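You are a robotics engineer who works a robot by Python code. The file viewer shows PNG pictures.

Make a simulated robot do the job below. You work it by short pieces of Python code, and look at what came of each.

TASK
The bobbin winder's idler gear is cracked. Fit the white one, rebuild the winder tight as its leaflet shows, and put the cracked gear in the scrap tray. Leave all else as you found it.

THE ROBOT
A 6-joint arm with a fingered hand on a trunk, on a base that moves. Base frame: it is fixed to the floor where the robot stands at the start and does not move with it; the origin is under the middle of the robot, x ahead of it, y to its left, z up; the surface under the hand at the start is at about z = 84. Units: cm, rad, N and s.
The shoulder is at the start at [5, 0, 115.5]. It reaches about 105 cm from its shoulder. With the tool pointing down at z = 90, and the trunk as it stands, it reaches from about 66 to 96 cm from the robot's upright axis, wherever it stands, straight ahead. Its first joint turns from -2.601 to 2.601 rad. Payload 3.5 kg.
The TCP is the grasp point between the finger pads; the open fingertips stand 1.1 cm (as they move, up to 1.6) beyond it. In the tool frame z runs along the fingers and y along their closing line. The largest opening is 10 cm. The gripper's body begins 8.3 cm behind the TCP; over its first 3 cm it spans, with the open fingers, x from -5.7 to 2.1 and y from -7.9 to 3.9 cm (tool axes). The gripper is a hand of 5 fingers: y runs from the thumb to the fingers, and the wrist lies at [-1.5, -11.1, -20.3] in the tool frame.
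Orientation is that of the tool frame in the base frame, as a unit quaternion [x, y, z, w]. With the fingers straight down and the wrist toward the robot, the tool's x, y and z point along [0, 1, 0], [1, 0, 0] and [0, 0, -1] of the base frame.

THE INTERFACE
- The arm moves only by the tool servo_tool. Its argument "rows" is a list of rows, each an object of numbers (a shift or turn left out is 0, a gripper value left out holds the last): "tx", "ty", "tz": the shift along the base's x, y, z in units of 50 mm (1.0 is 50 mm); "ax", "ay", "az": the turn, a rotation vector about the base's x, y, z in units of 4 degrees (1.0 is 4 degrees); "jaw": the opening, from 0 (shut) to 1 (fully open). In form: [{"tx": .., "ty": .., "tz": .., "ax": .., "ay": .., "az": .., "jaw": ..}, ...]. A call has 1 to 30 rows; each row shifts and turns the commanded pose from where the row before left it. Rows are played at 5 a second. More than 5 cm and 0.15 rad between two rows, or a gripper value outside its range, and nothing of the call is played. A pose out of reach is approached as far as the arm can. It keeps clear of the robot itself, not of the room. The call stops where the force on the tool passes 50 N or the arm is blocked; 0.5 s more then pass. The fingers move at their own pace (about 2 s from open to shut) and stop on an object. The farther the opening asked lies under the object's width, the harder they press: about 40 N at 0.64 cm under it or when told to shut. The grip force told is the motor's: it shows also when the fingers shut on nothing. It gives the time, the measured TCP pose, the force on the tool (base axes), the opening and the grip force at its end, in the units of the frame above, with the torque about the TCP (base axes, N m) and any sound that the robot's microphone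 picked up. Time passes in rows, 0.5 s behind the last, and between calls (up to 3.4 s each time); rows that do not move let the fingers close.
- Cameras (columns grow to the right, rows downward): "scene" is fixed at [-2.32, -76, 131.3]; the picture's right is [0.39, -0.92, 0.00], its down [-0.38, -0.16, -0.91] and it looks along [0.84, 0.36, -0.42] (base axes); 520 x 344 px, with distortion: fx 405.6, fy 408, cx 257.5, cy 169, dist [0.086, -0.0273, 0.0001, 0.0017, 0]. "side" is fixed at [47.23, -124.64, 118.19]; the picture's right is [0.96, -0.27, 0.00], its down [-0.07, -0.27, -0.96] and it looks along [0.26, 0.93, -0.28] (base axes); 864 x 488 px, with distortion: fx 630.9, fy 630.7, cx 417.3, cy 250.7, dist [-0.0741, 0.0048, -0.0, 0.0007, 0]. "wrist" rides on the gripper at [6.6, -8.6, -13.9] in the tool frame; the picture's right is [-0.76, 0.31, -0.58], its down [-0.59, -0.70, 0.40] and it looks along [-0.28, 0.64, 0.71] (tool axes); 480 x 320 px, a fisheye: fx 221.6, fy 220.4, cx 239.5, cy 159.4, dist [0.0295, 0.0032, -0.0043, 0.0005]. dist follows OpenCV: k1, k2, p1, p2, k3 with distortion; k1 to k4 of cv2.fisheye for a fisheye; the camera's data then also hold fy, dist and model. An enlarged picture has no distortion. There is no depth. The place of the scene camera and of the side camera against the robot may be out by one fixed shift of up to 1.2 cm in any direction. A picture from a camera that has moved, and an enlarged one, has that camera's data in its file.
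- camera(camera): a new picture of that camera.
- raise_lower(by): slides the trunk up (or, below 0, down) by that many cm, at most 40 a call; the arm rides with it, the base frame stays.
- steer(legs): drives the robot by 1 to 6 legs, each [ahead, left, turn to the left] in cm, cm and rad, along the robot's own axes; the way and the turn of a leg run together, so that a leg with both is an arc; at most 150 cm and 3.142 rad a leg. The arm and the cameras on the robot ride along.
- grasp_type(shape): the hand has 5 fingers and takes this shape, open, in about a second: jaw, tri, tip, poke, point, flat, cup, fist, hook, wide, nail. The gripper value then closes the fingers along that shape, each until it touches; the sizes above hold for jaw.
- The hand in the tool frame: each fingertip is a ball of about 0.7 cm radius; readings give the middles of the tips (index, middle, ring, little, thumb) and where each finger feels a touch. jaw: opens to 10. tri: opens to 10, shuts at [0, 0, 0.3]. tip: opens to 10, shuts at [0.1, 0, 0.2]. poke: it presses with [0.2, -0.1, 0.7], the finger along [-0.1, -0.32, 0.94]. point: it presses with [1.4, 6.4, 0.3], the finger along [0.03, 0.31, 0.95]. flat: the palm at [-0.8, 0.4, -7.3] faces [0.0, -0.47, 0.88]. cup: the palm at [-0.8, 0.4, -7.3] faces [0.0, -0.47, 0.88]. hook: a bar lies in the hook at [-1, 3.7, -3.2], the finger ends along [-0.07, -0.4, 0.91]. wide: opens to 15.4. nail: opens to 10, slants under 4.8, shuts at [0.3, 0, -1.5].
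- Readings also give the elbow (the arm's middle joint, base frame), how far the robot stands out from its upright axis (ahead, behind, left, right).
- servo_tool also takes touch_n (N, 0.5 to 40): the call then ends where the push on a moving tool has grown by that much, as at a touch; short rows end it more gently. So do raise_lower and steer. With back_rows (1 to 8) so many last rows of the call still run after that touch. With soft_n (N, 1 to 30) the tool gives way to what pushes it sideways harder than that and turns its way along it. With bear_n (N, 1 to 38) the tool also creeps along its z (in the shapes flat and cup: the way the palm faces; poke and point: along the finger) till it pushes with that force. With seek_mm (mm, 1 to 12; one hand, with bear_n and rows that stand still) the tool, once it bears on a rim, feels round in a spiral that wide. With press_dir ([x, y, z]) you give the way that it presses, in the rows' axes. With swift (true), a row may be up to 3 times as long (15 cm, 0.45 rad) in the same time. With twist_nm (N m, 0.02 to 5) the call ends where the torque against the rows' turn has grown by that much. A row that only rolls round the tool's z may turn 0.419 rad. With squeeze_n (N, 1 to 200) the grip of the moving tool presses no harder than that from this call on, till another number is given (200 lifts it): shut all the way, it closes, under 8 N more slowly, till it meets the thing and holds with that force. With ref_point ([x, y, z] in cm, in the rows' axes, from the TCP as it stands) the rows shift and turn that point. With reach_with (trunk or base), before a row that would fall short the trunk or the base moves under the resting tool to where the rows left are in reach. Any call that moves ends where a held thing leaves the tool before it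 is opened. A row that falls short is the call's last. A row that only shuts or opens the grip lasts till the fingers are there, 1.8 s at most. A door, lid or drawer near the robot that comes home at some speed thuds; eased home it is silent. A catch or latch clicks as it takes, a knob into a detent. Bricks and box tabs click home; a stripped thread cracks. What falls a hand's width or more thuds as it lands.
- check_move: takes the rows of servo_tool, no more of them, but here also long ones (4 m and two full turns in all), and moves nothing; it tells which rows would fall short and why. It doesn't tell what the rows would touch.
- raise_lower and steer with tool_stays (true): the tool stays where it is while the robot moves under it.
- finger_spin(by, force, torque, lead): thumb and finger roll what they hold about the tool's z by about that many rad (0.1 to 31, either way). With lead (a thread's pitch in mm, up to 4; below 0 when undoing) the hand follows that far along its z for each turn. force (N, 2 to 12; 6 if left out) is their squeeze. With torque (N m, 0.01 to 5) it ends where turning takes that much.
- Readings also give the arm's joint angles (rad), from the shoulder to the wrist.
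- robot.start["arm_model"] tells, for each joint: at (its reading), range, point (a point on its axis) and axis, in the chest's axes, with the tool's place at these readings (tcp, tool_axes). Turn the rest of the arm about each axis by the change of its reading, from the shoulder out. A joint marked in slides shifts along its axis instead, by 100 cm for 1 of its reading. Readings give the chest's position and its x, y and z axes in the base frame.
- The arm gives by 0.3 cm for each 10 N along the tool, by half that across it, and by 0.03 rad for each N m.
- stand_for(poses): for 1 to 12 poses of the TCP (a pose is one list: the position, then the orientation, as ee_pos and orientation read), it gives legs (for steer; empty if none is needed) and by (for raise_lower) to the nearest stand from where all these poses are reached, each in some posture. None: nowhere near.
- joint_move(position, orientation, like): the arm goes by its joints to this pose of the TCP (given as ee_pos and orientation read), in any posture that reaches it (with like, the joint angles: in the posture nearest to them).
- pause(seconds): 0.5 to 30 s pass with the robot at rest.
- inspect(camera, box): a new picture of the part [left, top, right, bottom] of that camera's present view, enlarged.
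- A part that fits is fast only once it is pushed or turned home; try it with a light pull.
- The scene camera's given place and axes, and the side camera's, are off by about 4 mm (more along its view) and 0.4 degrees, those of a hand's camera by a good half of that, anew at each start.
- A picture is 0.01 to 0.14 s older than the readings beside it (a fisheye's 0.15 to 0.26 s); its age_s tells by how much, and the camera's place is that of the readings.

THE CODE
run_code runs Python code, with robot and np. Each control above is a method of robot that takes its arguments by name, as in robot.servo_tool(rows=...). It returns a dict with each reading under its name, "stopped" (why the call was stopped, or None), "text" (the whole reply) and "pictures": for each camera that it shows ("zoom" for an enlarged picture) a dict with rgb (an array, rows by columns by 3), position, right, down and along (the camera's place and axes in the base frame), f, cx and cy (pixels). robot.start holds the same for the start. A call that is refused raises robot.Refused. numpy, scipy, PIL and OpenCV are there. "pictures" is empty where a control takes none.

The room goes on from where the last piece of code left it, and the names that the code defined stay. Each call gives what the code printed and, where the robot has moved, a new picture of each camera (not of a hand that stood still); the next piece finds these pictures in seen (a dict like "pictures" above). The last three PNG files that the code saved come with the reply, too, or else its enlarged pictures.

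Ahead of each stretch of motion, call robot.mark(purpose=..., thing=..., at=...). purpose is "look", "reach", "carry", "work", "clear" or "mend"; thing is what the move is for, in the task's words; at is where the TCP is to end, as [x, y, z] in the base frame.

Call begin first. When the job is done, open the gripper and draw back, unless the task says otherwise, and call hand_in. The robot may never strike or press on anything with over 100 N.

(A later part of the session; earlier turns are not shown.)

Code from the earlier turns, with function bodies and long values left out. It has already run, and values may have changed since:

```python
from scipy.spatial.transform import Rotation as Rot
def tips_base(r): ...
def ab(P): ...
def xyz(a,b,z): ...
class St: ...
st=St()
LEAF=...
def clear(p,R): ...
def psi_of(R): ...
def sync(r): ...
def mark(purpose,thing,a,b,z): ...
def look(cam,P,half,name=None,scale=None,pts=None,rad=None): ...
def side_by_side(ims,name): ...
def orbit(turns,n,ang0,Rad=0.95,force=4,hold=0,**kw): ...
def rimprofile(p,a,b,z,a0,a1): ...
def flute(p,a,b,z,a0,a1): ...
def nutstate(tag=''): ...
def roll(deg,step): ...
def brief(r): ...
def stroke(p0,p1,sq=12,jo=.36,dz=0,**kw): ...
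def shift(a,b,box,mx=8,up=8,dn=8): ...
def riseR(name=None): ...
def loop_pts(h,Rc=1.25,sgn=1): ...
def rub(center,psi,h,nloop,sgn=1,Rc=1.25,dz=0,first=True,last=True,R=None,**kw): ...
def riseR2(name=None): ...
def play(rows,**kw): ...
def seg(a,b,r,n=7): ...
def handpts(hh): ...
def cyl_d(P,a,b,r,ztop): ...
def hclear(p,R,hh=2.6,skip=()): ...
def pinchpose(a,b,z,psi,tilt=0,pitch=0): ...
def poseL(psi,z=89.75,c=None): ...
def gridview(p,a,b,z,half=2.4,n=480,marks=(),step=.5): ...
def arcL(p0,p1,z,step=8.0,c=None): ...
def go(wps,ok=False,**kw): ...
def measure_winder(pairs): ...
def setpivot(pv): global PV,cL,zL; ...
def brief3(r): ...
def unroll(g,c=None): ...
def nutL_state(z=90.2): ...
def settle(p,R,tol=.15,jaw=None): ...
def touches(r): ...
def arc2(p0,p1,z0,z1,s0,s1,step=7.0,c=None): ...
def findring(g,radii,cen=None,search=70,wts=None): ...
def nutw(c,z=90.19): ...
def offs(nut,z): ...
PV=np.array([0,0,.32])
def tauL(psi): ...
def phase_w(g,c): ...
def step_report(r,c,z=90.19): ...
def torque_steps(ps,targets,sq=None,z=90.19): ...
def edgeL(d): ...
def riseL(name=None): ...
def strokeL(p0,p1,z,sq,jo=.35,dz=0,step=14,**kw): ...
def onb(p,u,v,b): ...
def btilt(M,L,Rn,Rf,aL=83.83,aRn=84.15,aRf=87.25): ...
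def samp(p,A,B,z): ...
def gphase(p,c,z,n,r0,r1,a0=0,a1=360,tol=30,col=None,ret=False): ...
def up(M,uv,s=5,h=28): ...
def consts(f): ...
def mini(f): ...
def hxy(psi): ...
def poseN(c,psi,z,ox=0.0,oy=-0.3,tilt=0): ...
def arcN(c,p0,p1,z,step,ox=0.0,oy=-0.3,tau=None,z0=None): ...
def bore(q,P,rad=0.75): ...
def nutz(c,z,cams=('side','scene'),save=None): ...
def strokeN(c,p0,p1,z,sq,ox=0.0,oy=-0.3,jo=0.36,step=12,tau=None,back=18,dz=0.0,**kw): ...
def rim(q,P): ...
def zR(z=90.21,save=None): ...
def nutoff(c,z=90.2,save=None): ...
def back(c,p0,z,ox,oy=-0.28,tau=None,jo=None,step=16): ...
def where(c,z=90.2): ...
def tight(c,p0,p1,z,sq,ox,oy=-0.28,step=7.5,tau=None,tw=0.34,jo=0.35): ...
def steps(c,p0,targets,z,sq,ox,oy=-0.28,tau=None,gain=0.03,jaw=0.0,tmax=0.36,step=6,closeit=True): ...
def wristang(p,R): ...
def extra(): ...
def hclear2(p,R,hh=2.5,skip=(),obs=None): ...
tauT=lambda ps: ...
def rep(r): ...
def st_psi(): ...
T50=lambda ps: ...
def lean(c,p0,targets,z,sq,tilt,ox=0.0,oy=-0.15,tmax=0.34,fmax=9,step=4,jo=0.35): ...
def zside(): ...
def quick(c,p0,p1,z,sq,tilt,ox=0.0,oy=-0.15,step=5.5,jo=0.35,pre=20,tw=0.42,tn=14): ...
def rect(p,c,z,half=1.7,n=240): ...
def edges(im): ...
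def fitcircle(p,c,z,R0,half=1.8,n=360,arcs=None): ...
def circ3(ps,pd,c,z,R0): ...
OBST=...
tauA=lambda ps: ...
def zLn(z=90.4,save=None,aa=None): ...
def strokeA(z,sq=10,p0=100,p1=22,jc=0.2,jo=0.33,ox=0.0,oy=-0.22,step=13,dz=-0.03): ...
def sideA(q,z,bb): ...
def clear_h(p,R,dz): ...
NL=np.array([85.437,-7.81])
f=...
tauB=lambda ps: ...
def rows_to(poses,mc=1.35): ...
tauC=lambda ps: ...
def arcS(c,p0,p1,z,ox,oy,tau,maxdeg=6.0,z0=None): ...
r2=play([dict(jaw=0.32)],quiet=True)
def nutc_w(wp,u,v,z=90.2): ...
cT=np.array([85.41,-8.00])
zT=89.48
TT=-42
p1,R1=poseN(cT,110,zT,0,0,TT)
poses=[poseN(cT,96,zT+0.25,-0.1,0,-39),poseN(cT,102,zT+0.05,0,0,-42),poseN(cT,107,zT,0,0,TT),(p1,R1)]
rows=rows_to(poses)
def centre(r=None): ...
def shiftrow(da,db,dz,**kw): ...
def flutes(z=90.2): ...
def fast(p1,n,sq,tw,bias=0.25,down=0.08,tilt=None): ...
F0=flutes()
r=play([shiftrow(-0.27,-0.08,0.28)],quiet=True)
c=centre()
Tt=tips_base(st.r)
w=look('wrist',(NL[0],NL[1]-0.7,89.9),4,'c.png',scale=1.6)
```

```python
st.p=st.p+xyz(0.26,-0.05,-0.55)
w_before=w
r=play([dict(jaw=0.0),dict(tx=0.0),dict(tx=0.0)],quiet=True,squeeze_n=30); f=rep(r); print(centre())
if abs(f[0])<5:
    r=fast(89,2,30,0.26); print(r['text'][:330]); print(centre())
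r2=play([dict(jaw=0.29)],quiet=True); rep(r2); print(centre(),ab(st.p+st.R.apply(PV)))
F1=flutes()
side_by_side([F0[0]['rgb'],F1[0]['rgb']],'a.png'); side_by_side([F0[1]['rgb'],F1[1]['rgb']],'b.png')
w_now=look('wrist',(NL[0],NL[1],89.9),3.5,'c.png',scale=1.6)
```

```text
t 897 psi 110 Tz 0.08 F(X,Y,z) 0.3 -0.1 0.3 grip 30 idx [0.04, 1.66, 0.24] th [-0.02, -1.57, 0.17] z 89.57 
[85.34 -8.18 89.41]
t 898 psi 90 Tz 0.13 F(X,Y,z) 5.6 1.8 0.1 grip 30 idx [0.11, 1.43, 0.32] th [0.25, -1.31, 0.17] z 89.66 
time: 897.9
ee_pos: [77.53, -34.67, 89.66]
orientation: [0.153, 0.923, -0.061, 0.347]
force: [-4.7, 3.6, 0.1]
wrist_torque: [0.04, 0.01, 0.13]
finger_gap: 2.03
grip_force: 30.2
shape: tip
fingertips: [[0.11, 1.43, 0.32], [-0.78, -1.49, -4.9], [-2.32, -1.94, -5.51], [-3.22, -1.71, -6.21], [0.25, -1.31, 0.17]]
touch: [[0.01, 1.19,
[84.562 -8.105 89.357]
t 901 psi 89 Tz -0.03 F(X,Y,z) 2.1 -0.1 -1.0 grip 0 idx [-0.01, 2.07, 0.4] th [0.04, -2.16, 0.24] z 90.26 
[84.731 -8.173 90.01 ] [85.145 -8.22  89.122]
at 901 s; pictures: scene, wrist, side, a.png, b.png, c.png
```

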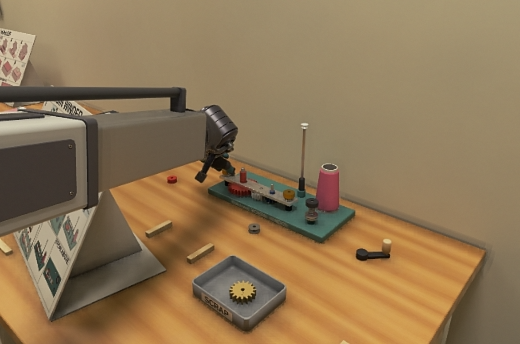

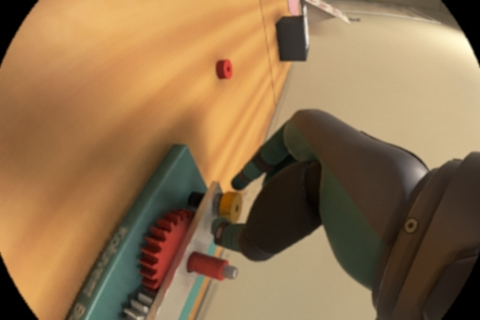

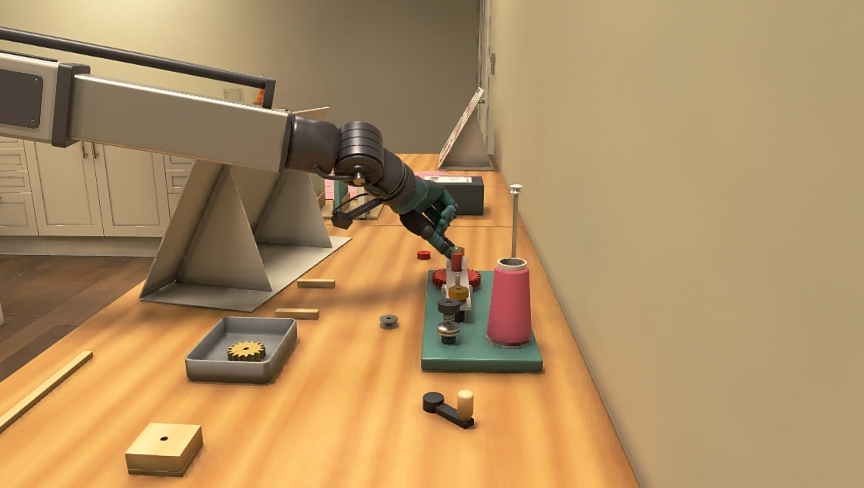

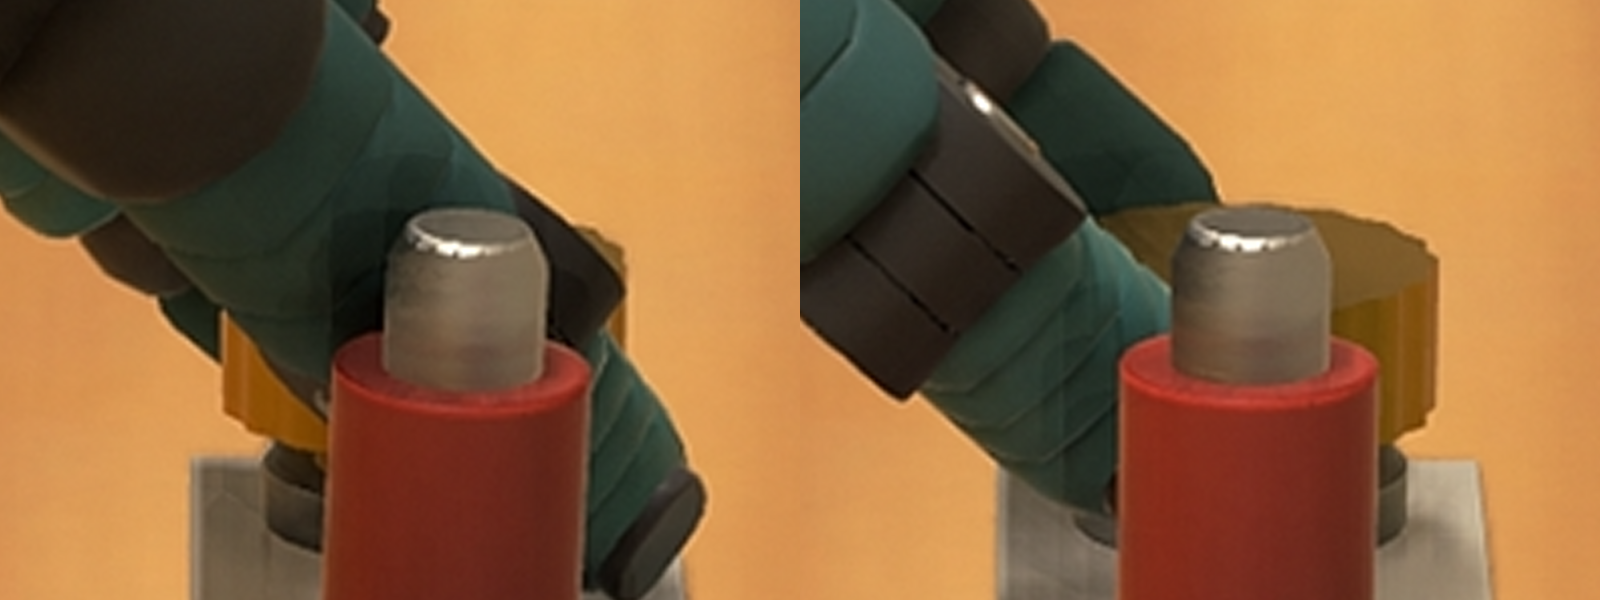

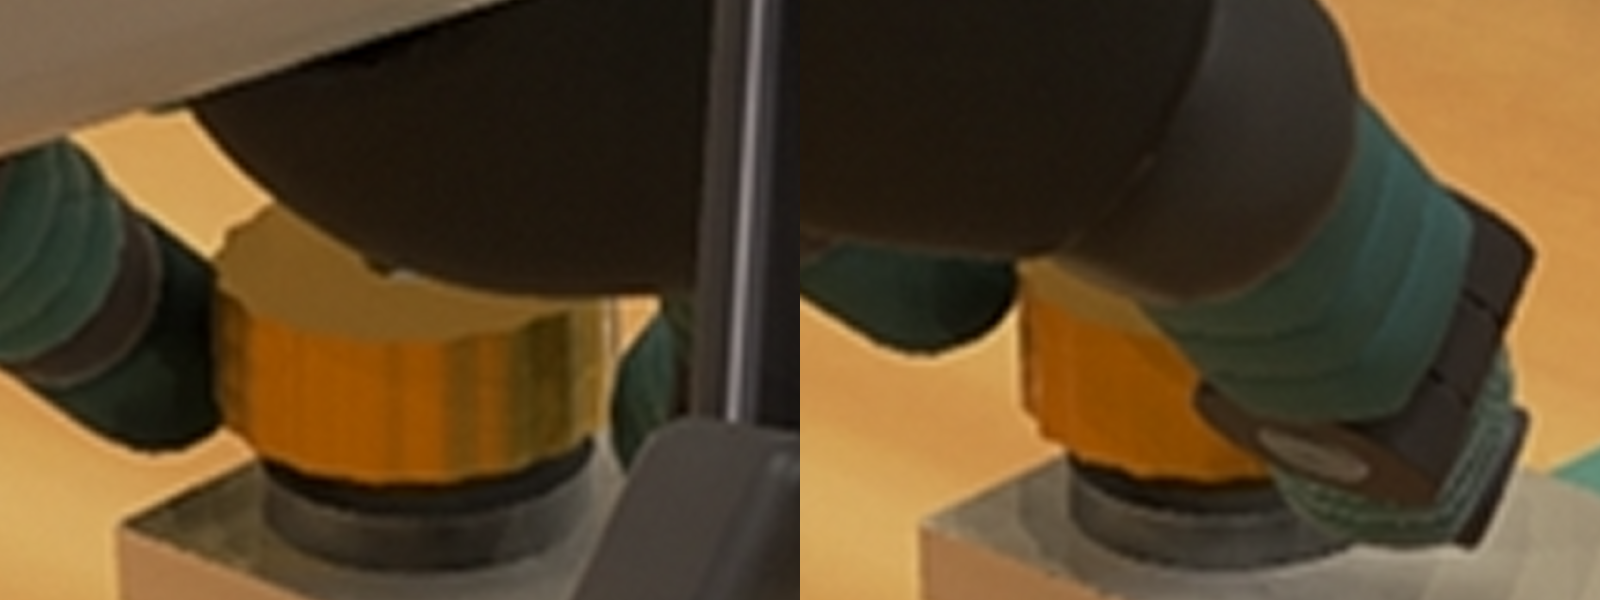

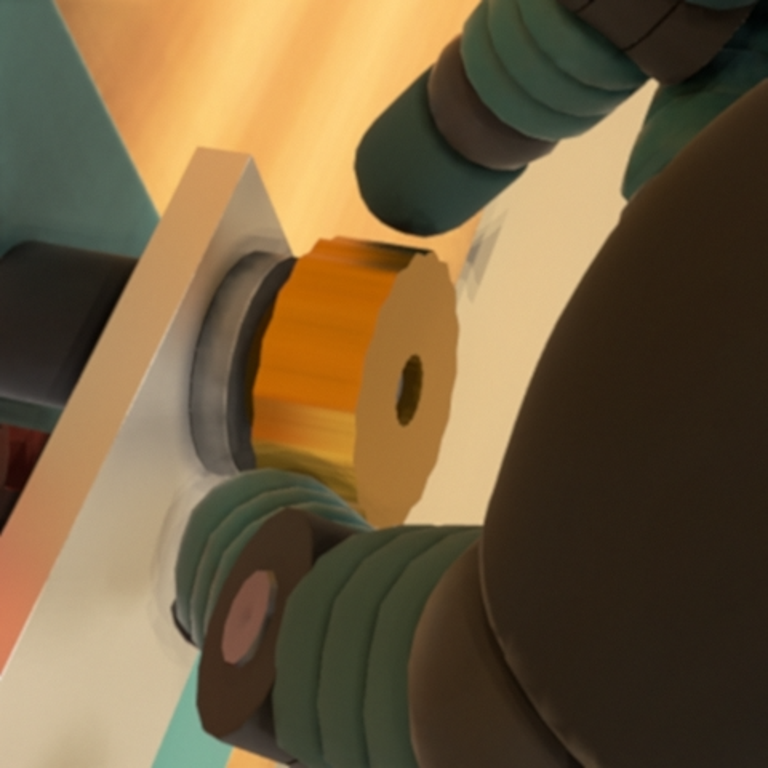

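```python
cT=np.array([85.47,-8.2]); zT=89.15
poses=[poseN(cT,95,zT,0,0,TT),poseN(cT,101,zT,0,0,TT),poseN(cT,105.5,zT,0,0,TT),poseN(cT,108.5,zT,0,0,TT)]
rows=rows_to(poses); rows[0]['jaw']=0.275
r=play(rows,quiet=True,touch_n=6); rep(r); print(centre(),ab(st.p+st.R.apply(PV)),r.get('touch'))
Tt=tips_base(st.r)
s=look('scene',(NL[0],NL[1]-1,89.9),4,'a.png',pts=[Tt[0],Tt[4]],rad=0.7); d=look('side',(NL[0],NL[1],89.9),4,'b.png',pts=[Tt[0],Tt[4]],rad=0.7); w=look('wrist',(NL[0],NL[1]-0.7,89.9),4,'c.png',scale=1.6)
```

```text
t 903 psi 108 Tz -0.02 F(X,Y,z) 0.3 1.2 0.6 grip 0 idx [-0.01, 2.07, 0.4] th [0.03, -2.08, 0.42] z 89.63 
[85.38  -8.119 89.316] [85.466 -8.195 89.172] None
at 903 s; pictures: scene, wrist, side, a.png, b.png, c.png
```

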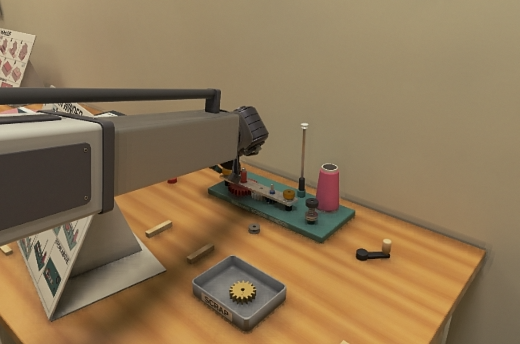

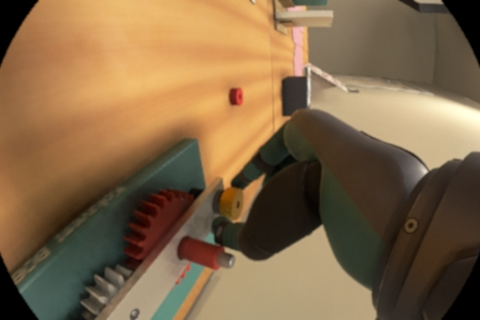

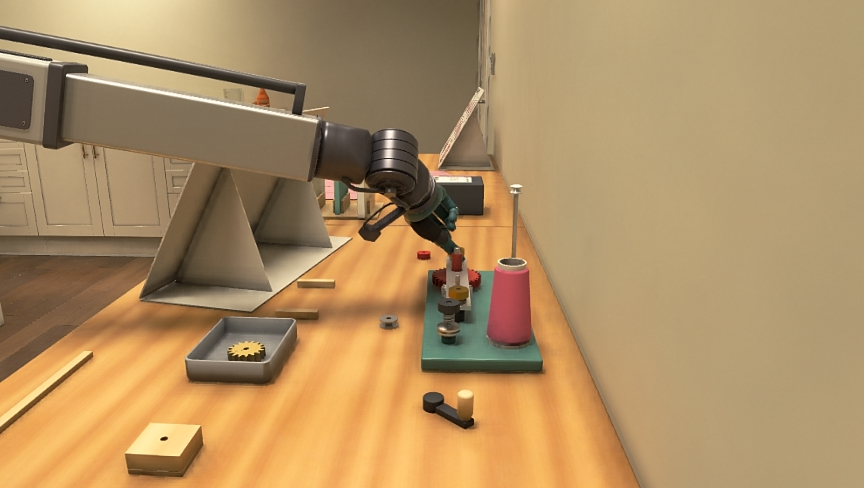

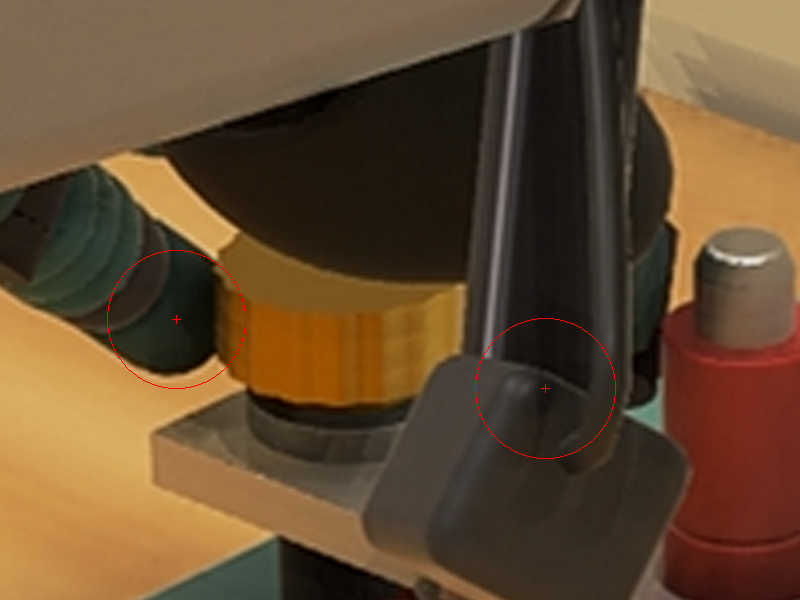

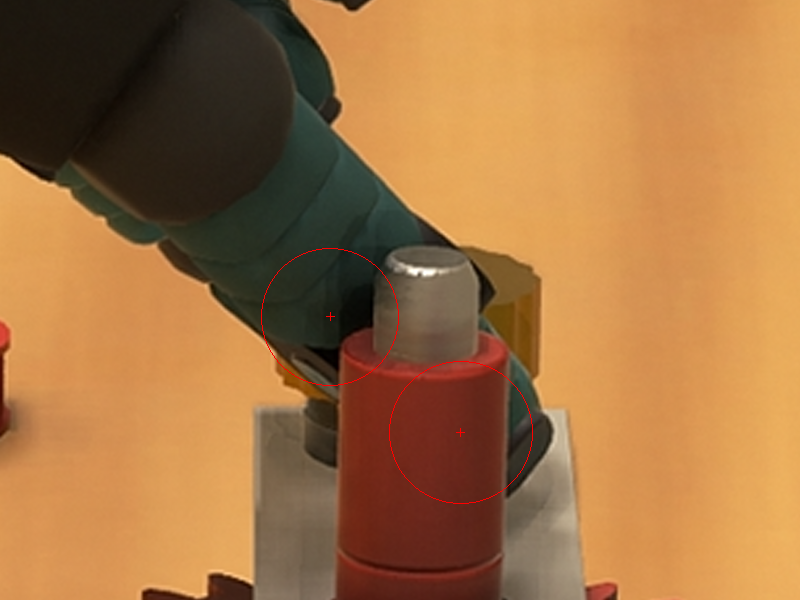

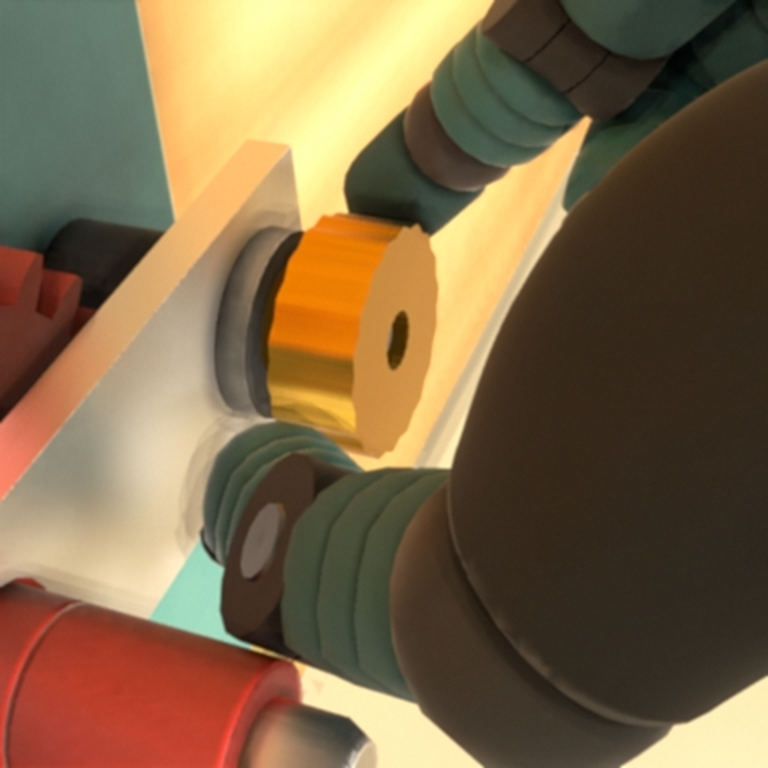

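```python
NL=np.array([85.50,-7.80]); aL=85.50
w_before=w; F0=flutes()
r=play([dict(jaw=0.0),dict(tx=0.0)],quiet=True,squeeze_n=26); f=rep(r); print(centre())
if abs(f[0])<5:
    r=fast(89,3,32,0.30,bias=-0.42,down=0.05); print(r['text'][:460]); print(centre())
r2=play([dict(jaw=0.29)],quiet=True); rep(r2); print(r2['text'][:200]); print(centre(),ab(st.p+st.R.apply(PV)))
F1=flutes()
side_by_side([F0[0]['rgb'],F1[0]['rgb']],'a.png'); side_by_side([F0[1]['rgb'],F1[1]['rgb']],'b.png')
w_now=look('wrist',(NL[0],NL[1],89.9),3.5,'c.png',scale=1.6)
```

```text
t 904 psi 108 Tz 0.04 F(X,Y,z) -0.2 0.4 0.2 grip 26 idx [-0.01, 1.72, 0.22] th [-0.07, -1.51, 0.26] z 89.58 
[85.33  -8.051 89.426]
t 906 psi 89 Tz 0.13 F(X,Y,z) 7.6 -2.7 0.3 grip 32 idx [0.15, 1.73, 0.23] th [-0.07, -1.51, 0.26] z 89.67 
time: 905.5
ee_pos: [78.22, -34.86, 89.67]
orientation: [0.156, 0.923, -0.061, 0.347]
force: [-8.1, 0.0, 0.3]
wrist_torque: [0.02, 0.01, 0.13]
finger_gap: 1.94
grip_force: 32.2
shape: tip
fingertips: [[0.15, 1.73, 0.23], [-0.83, -1.66, -4.96], [-2.29, -1.98, -5.46], [-3.21, -1.59, -6.21], [-0.07, -1.51, 0.26]]
touch: [[0.14, 1.39, 0.39], -, -, -, [0.03, -0.96, 0.22]]
joint angles: [-0.347, 1.349, 0.0, 0.241, 0.737, -0.628, -1.936]
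elbow: [53.18, -41.28, 10
[85.383 -8.016 89.459]
t 909 psi 90 Tz -0.02 F(X,Y,z) 0.5 -0.2 0.1 grip 0 idx [-0.03, 2.08, 0.4] th [-0.02, -2.19, 0.31] z 90.10 
time: 909.3
ee_pos: [78.32, -34.67, 90.1]
orientation: [0.153, 0.923, -0.062, 0.347]
force: [-1.0, 0.6, 0.6]
mean force: [-0.49, 0.0, 0.06]
wrist_torque: [-0.01, -0.03, -0.02]
finger_gap: 2.77
grip_fo
[85.537 -7.971 89.85 ] [85.904 -8.123 89.122]
at 909 s; pictures: scene, wrist, side, a.png, b.png, c.png
```

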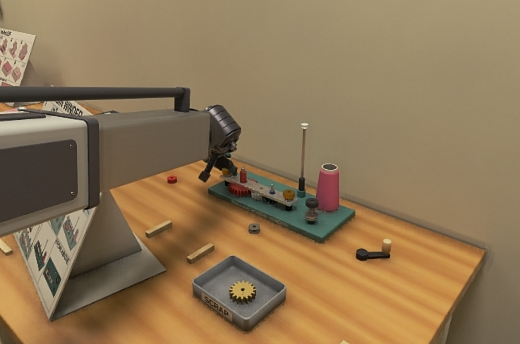

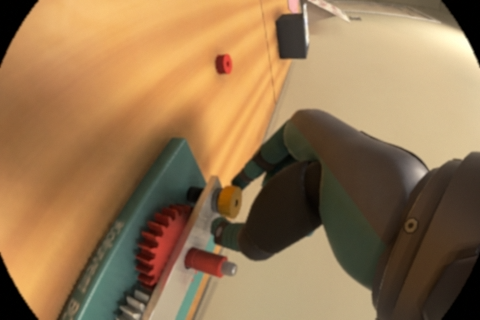

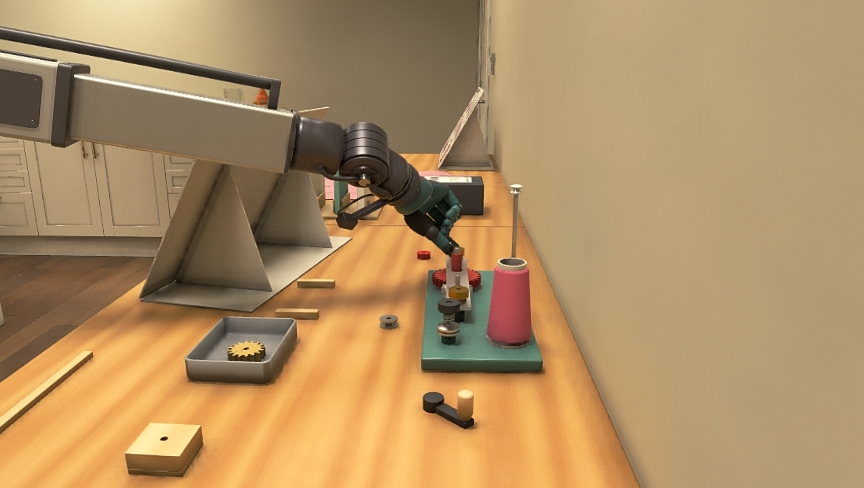

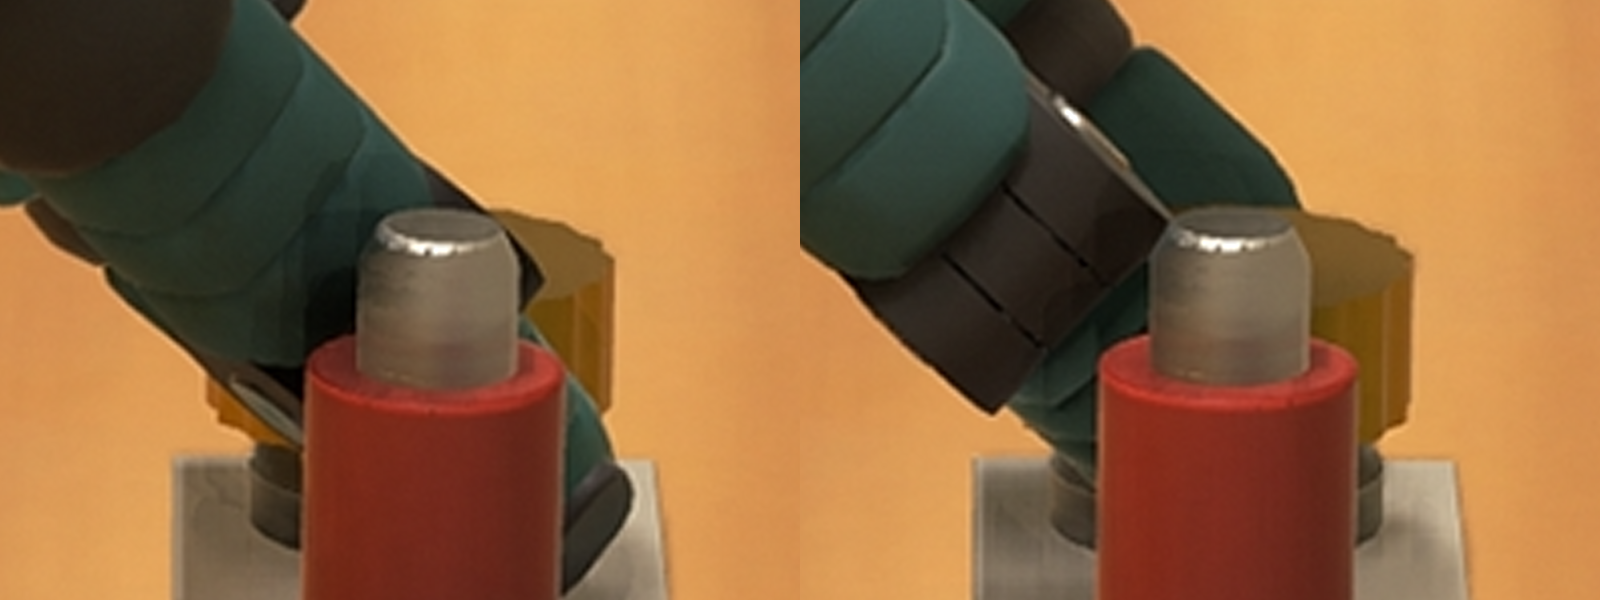

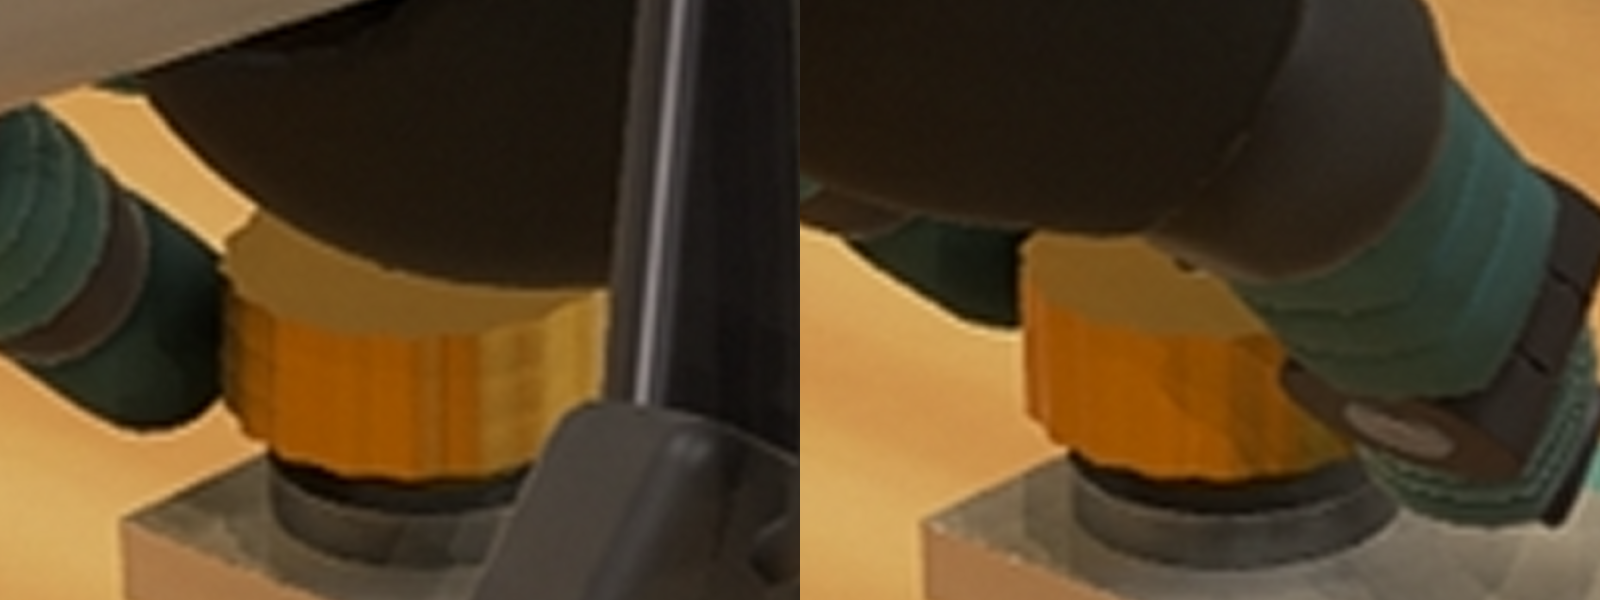

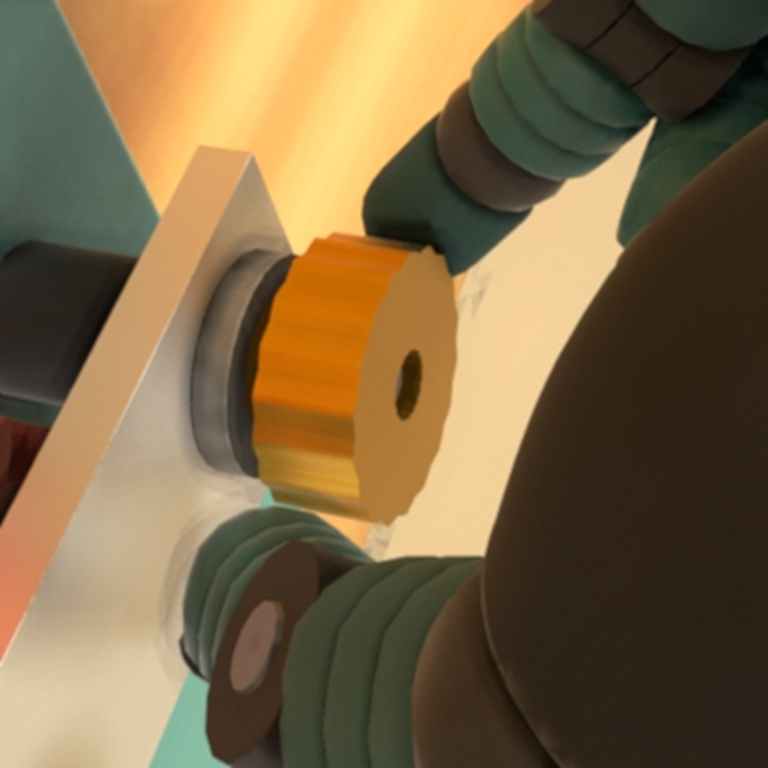

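```python
def clearS(p,R,dz):
    r0=st.r; r1=dict(r0); r1['chest position']=list(np.array(r0['chest position'])+[0,0,dz]); st.r=r1
    try: return clear(p,R)
    finally: st.r=r0
print(np.round([ab(q) for q in LEAF[[0,10,19,20,25,30,40,49]]],1))
for dz in (0,-10,-14,-18,-22):
    o=[]
    for ps in (110,115,120,125,130,135,140):
        for t in np.arange(-10,-60,-1.0):
            if clearS(*poseN(NL,ps,89.7,0,0,t),dz)[1]<=80.7: o.append((ps,int(t))); break
    lo=[]
    for t in (-42,-48):
        for ps in np.arange(100,70,-0.5):
            if clearS(*poseN(NL,ps,89.7,0,0,t),dz)[0]<0.9: lo.append((t,ps+0.5)); break
    print(dz,o,lo)
# thumb outline against the present pictures
Rr=Rot.from_quat(st.r['orientation']); pr=np.array(st.r['ee_pos']); th=np.array(st.r['fingertips'][4])
pts=[pr+Rr.apply(q) for q in [th,th+[0,-0.95,-1.75],th+[0,-1.55,-3.3],th+[0,-2.0,-4.8]]]
s=look('scene',(NL[0],NL[1]-2.5,91),5,'a.png',pts=pts,rad=0.9); d=look('side',(NL[0]-1.5,NL[1]-3,91),5,'b.png',pts=pts,rad=0.9); w=look('wrist',(NL[0]-1,NL[1]-2.5,91),4.5,'c.png',scale=1.6,pts=pts,rad=0.9)
```

```text
[[ 52.2 -20.9 110.6]
 [ 55.1  -6.5 110.6]
 [ 57.6   6.4 110.6]
 [ 57.9   7.9 110.5]
 [ 59.4  15.  110.6]
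 [ 52.2 -20.9 110.6]
 [ 44.6 -19.2  96.7]
 [ 37.7 -17.7  84.3]]
0 [(110, -23), (115, -26), (120, -30), (125, -34), (130, -40), (135, -47), (140, -59)] [(-42, np.float64(90.0)), (-48, np.float64(91.5))]
-10 [(110, -20), (115, -23), (120, -27), (125, -30), (130, -35), (135, -40), (140, -47)] [(-42, np.float64(90.0)), (-48, np.float64(91.5))]
-14 [(110, -20), (115, -23), (120, -26), (125, -30), (130, -34), (135, -39), (140, -46)] [(-42, np.float64(90.0)), (-48, np.float64(89.5))]
-18 [(110, -21), (115, -24), (120, -27), (125, -31), (130, -35), (135, -40), (140, -46)] [(-42, np.float64(87.5)), (-48, np.float64(88.0))]
-22 [(110, -22), (115, -25), (120, -28), (125, -32), (130, -36), (135, -40), (140, -46)] [(-42, np.float64(85.5)), (-48, np.float64(87.0))]
at 909 s; pictures: a.png, b.png, c.png
```

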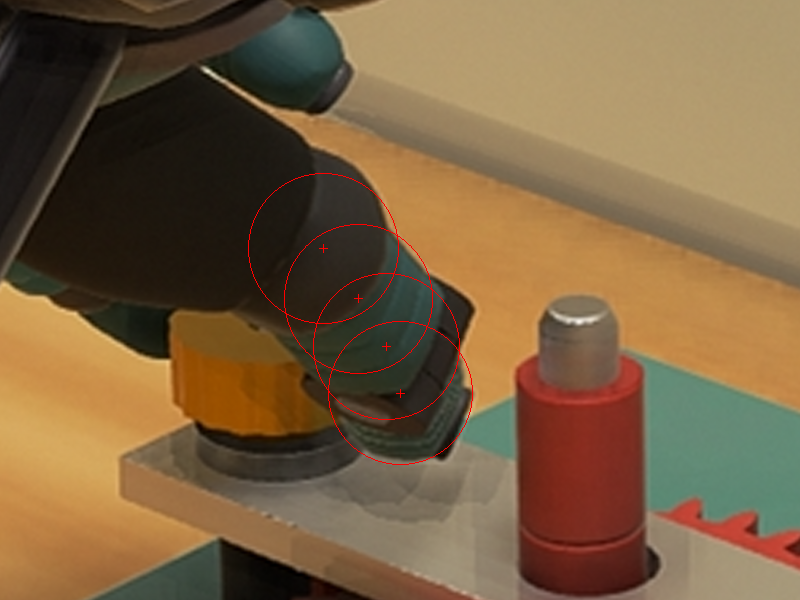

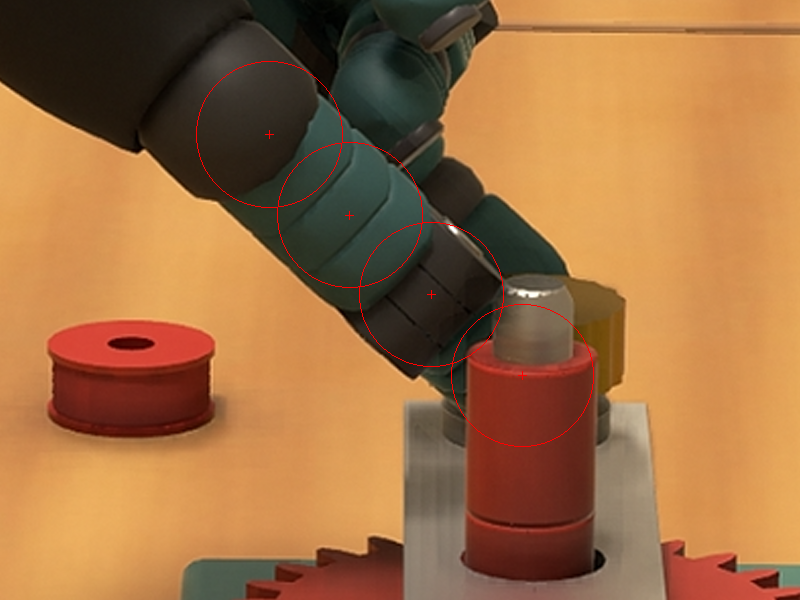

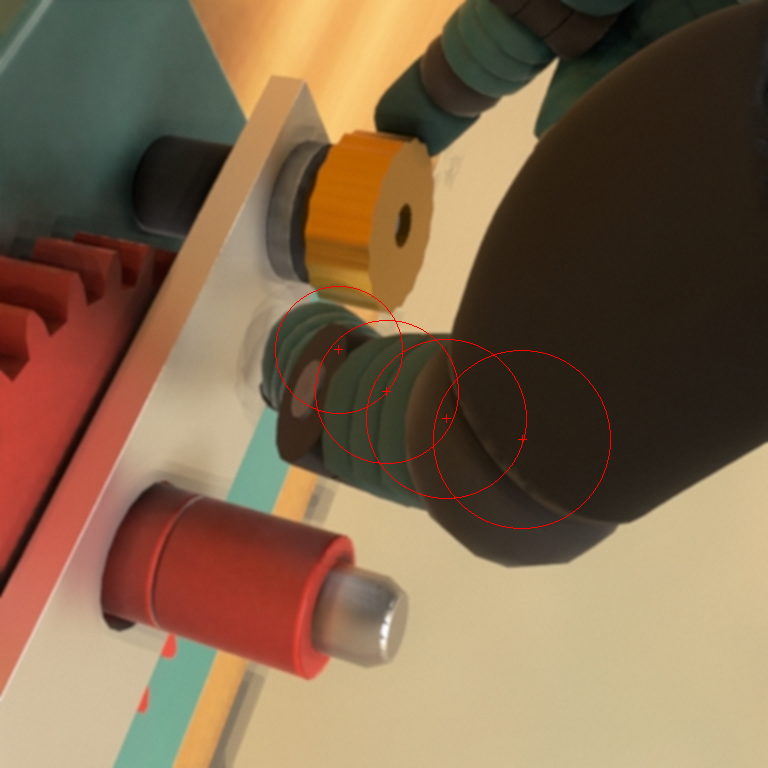

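```python
OBST['stub']=[(85.58,-13.15,0.78,91.05),(85.58,-13.15,0.46,91.95)]
def thumbclr(c,psi,z,tilt,hh):
    p,R=poseN(c,psi,z,0,0,tilt); k=2.15-hh; best=9
    P=[((0,-2.15,.3),.8),((.45,-3.1,-1.4),.72),((-.45,-3.1,-1.4),.72),((0,-3.1,-1.4),.9),((0,-3.4,-2.2),.92),((0,-3.7,-3.0),.95),((0.1,-3.95,-3.8),.97),((0.3,-4.25,-4.6),1.15),((0.6,-4.6,-6.3),1.6)]
    for q,rad in P:
        q=np.array(q,float); q[1]+=k*(1+q[2]/11)
        for c_ in OBST['stub']: best=min(best,cyl_d(p+R.apply(q),*c_)-rad)
    return round(float(best),2)
print('touch poses',thumbclr((85.5,-7.95),102,89.85,-46,2.4),thumbclr((85.53,-7.92),108.5,89.5,-42,2.08))
tauR=lambda ps: float(np.interp(ps,[88,96,102,108,114,120,125,130],[-44,-34,-27,-24,-25,-28,-32,-36]))
tauS=lambda ps: float(np.interp(ps,[88,100,110,120,130],[-48,-48,-41,-36,-36]))
for ps in (88,92,96,100,104,108,112,116,120,124,127,130):
    print(ps,'open',round(tauR(ps)),thumbclr(NL,ps,89.7,tauR(ps),2.15),np.round(clearS(*poseN(NL,ps,89.7,0,0,tauR(ps)),-18),1),' shut',round(tauS(ps)),thumbclr(NL,ps,89.6,tauS(ps),1.6),np.round(clearS(*poseN(NL,ps,89.6,0,0,tauS(ps)),-18),1),hclear2(*poseN(NL,ps,89.6,0,0,tauR(ps)),2.1,skip=('stub','studL'))[0][:2])
p,R=poseN(NL,130,89.6,0,0,-36); print(wristang(p,R))
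```

```text
touch poses 0.12 -0.01
88 open -44 1.0 [ 0.9 69.5]  shut -48 1.45 [ 1.  68.5] (9.01, 'spindle')
92 open -39 0.77 [ 1.7 71.4]  shut -48 1.28 [ 1.7 68.9] (8.61, 'spindle')
96 open -34 0.6 [ 2.4 73.5]  shut -48 1.06 [ 2.4 69.4] (8.31, 'spindle')
100 open -29 0.5 [ 3.1 75.7]  shut -48 0.85 [ 3.2 70. ] (8.12, 'spindle')
104 open -26 0.35 [ 3.5 77.5]  shut -45 0.66 [ 3.8 71.5] (8.03, 'spindle')
108 open -24 0.3 [ 3.9 79. ]  shut -42 0.52 [ 4.3 73.1] (7.99, 'spindle')
112 open -25 0.26 [ 4.1 79.6]  shut -40 0.31 [ 4.7 74.6] (7.91, 'spindle')
116 open -26 0.25 [ 4.4 80. ]  shut -38 0.18 [ 5.  76.1] (7.82, 'spindle')
120 open -28 0.24 [ 4.7 80.2]  shut -36 0.15 [ 5.2 77.7] (7.68, 'spindle')
124 open -31 0.19 [ 5.2 80.1]  shut -36 0.09 [ 5.5 78.6] (7.14, 'spindle')
127 open -34 0.17 [ 5.5 80.1]  shut -36 0.09 [ 5.7 79.4] (6.43, 'spindle')
130 open -36 0.14 [ 5.9 80.2]  shut -36 0.12 [ 5.9 80.2] (5.72, 'spindle')
(np.float64(75.04766483735352), array([ 84.303, -23.307, 107.167]))
at 909 s; pictures: none, as the robot has not moved
```

```python
mark('reach','brass thumb nut (left)',NL[0],NL[1],89.8)
cT=np.array([85.50,-8.15]); zT=89.35
rows=rows_to([poseN(cT+[0.2,0],92.5,zT-0.1,0,0,-38.5),poseN(cT,96,zT,0,0,-35)]); rows[0]['jaw']=0.33
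r=play(rows,quiet=True,touch_n=6); rep(r); print(centre(),ab(st.p+st.R.apply(PV)))
r=robot.raise_lower(by=-18,tool_stays=True,touch_n=6); st.r=r; print(r['text']); print(centre())
Tt=tips_base(st.r)
s=look('scene',(NL[0],NL[1]-1,89.9),4,'a.png',pts=[Tt[0],Tt[4]],rad=0.7); d=look('side',(NL[0],NL[1],89.9),4,'b.png',pts=[Tt[0],Tt[4]],rad=0.7)
```

```text
t 911 psi 96 Tz 0.00 F(X,Y,z) 0.3 -0.8 -0.1 grip 0 idx [0.05, 2.33, 0.35] th [0.06, -2.39, 0.29] z 89.81 
[85.348 -8.366 89.515] [85.524 -8.164 89.348]
time: 916.5
ee_pos: [78.07, -34.93, 89.51]
orientation: [0.101, 0.95, -0.037, 0.293]
force: [-0.5, 1.1, 1.4]
wrist_torque: [-0.01, 0.01, -0.05]
finger_gap: 3.16
grip_force: 0.1
shape: tip
fingertips: [[0.05, 2.33, 0.35], [-0.93, -1.11, -3.24], [-2.26, -1.64, -4.11], [-3.37, -1.56, -4.86], [0.06, -2.39, 0.29]]
joint angles: [-0.318, 1.485, 0.0, 0.253, 0.686, -0.918, -1.862]
elbow: [55.8, -43.27, 108.38]
trunk travel left (down, up): [-63.2, 7.8]
robot x, y, heading: [-11.94, -39.63, -0.352]
stands out: [85.3, 33.0, 39.2, 31.2]
chest position: [-11.86, -39.23, 113.54]
chest axes: [[0.9394, -0.3429, 0.0004], [0.3429, 0.9394, -0.0012], [0.0001, 0.0013, 1.0]]
stops so far: 2
stopped: the arm was blocked (the scanner: something stands in the trunk's way); the commanded pose is now the measured one
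[85.268 -8.256 89.215]
at 917 s; pictures: scene, wrist, side, a.png, b.png
```

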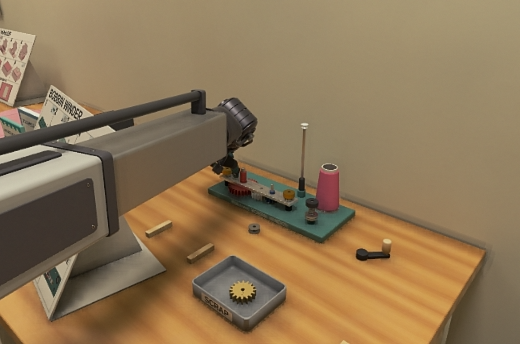

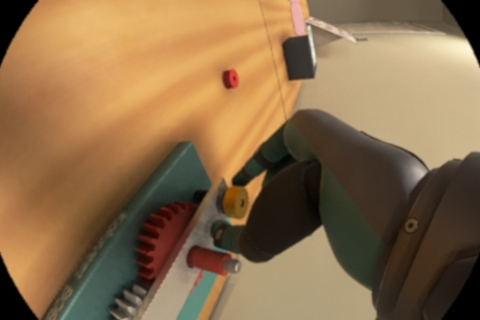

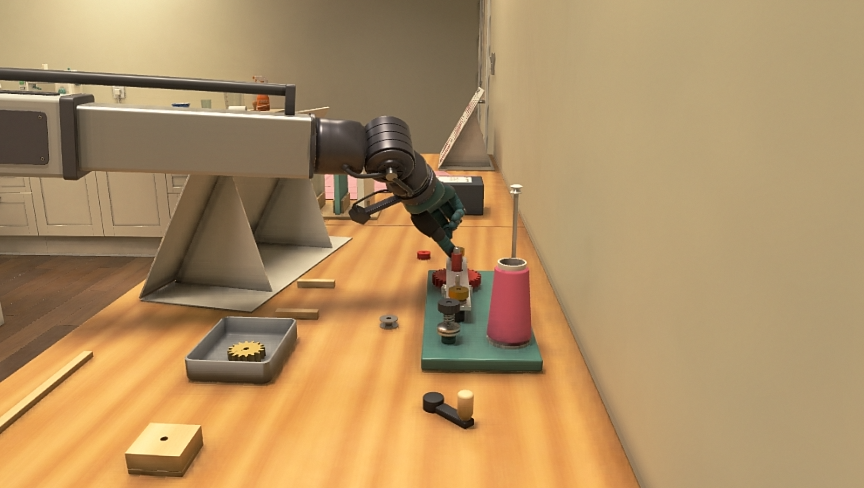

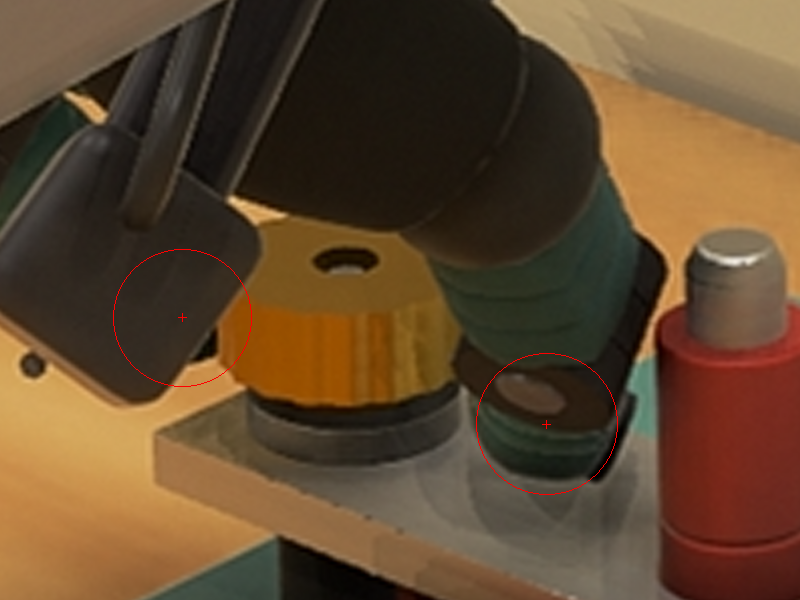

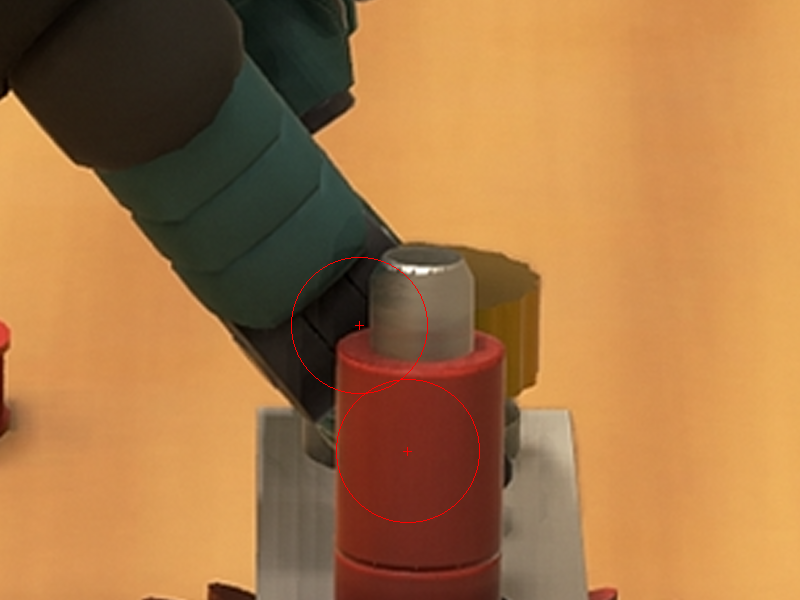

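```python
sync(st.r)
tauR=lambda ps: float(np.interp(ps,[88,96,102,108,114,120,125,128],[-44,-34,-27,-24,-25,-28,-32,-34.5]))
cT=np.array([85.42,-8.02]); zT=89.56
pss=[99,103,108,114,120,125,128]
poses=[poseN(cT,x,zT+(0.05 if x<126 else 0),0,0,tauR(x)) for x in pss]
print([np.round(clear(*p),1) for p in poses])
rows=rows_to(poses); rows[0]['jaw']=0.28
print(robot.check_move(rows=rows)['text'][:200])
r=play(rows,quiet=True,touch_n=5); rep(r); print(centre(),ab(st.p+st.R.apply(PV))); print(r['text'][:700])
Tt=tips_base(st.r)
s=look('scene',(NL[0],NL[1]-1,89.9),4,'a.png',pts=[Tt[0],Tt[4]],rad=0.7); d=look('side',(NL[0],NL[1],89.9),4,'b.png',pts=[Tt[0],Tt[4]],rad=0.7); w=look('wrist',(NL[0],NL[1]-0.7,89.9),4,'c.png',scale=1.6)
```

```text
[array([ 3. , 74.9]), array([ 3.5, 76.9]), array([ 4. , 78.7]), array([ 4.4, 79.6]), array([ 4.8, 80. ]), array([ 5.4, 80. ]), array([ 5.7, 80. ])]
every row is in reach
fingertips at the last pose, as now bent (base frame): [[77.8, -32.6, 89.8], [77.7, -36.3, 93.3], [78.5, -36.6, 94.8], [78.9, -36.4, 96.1], [79.3, -37.1, 89.9]]
t 918 psi 128 Tz -0.01 F(X,Y,z) -0.1 -0.3 0.3 grip 0 idx [0.01, 2.1, 0.45] th [-0.03, -2.22, 0.33] z 89.80 
[85.44  -8.079 89.483] [85.399 -8.031 89.546]
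time: 918.4
ee_pos: [78.18, -34.9, 89.8]
orientation: [-0.16, 0.942, 0.054, 0.291]
force: [0.2, -0.3, 0.3]
wrist_torque: [-0.03, 0.03, -0.01]
finger_gap: 3.14
grip_force: 0.0
shape: tip
fingertips: [[0.01, 2.1, 0.45], [-0.89, -1.13, -3.18], [-2.39, -1.65, -4.06], [-3.26, -1.57, -4.96], [-0.03, -2.22, 0.33]]
joint angles: [-0.251, 1.492, 0.0, 0.323, 0.86, -1.367, -2.34]
elbow: [62.46, -48.29, 108.12]
joints allow a turn about the tool's z of: [1.745, -0.175]
trunk travel left (down, up): [-63.2, 7.8]
robot x, y, heading: [-11.93, -39.62, -0.35]
stands out: [86.6, 33.0, 38.7, 31.2]
chest position: [-11.84, -39.24, 113.54]
chest axes: [[0.9394, -0.3428, 0.0002], [0.3428, 0.9394, -0.0012], [0.00
at 918 s; pictures: scene, wrist, side, a.png, b.png, c.png
```

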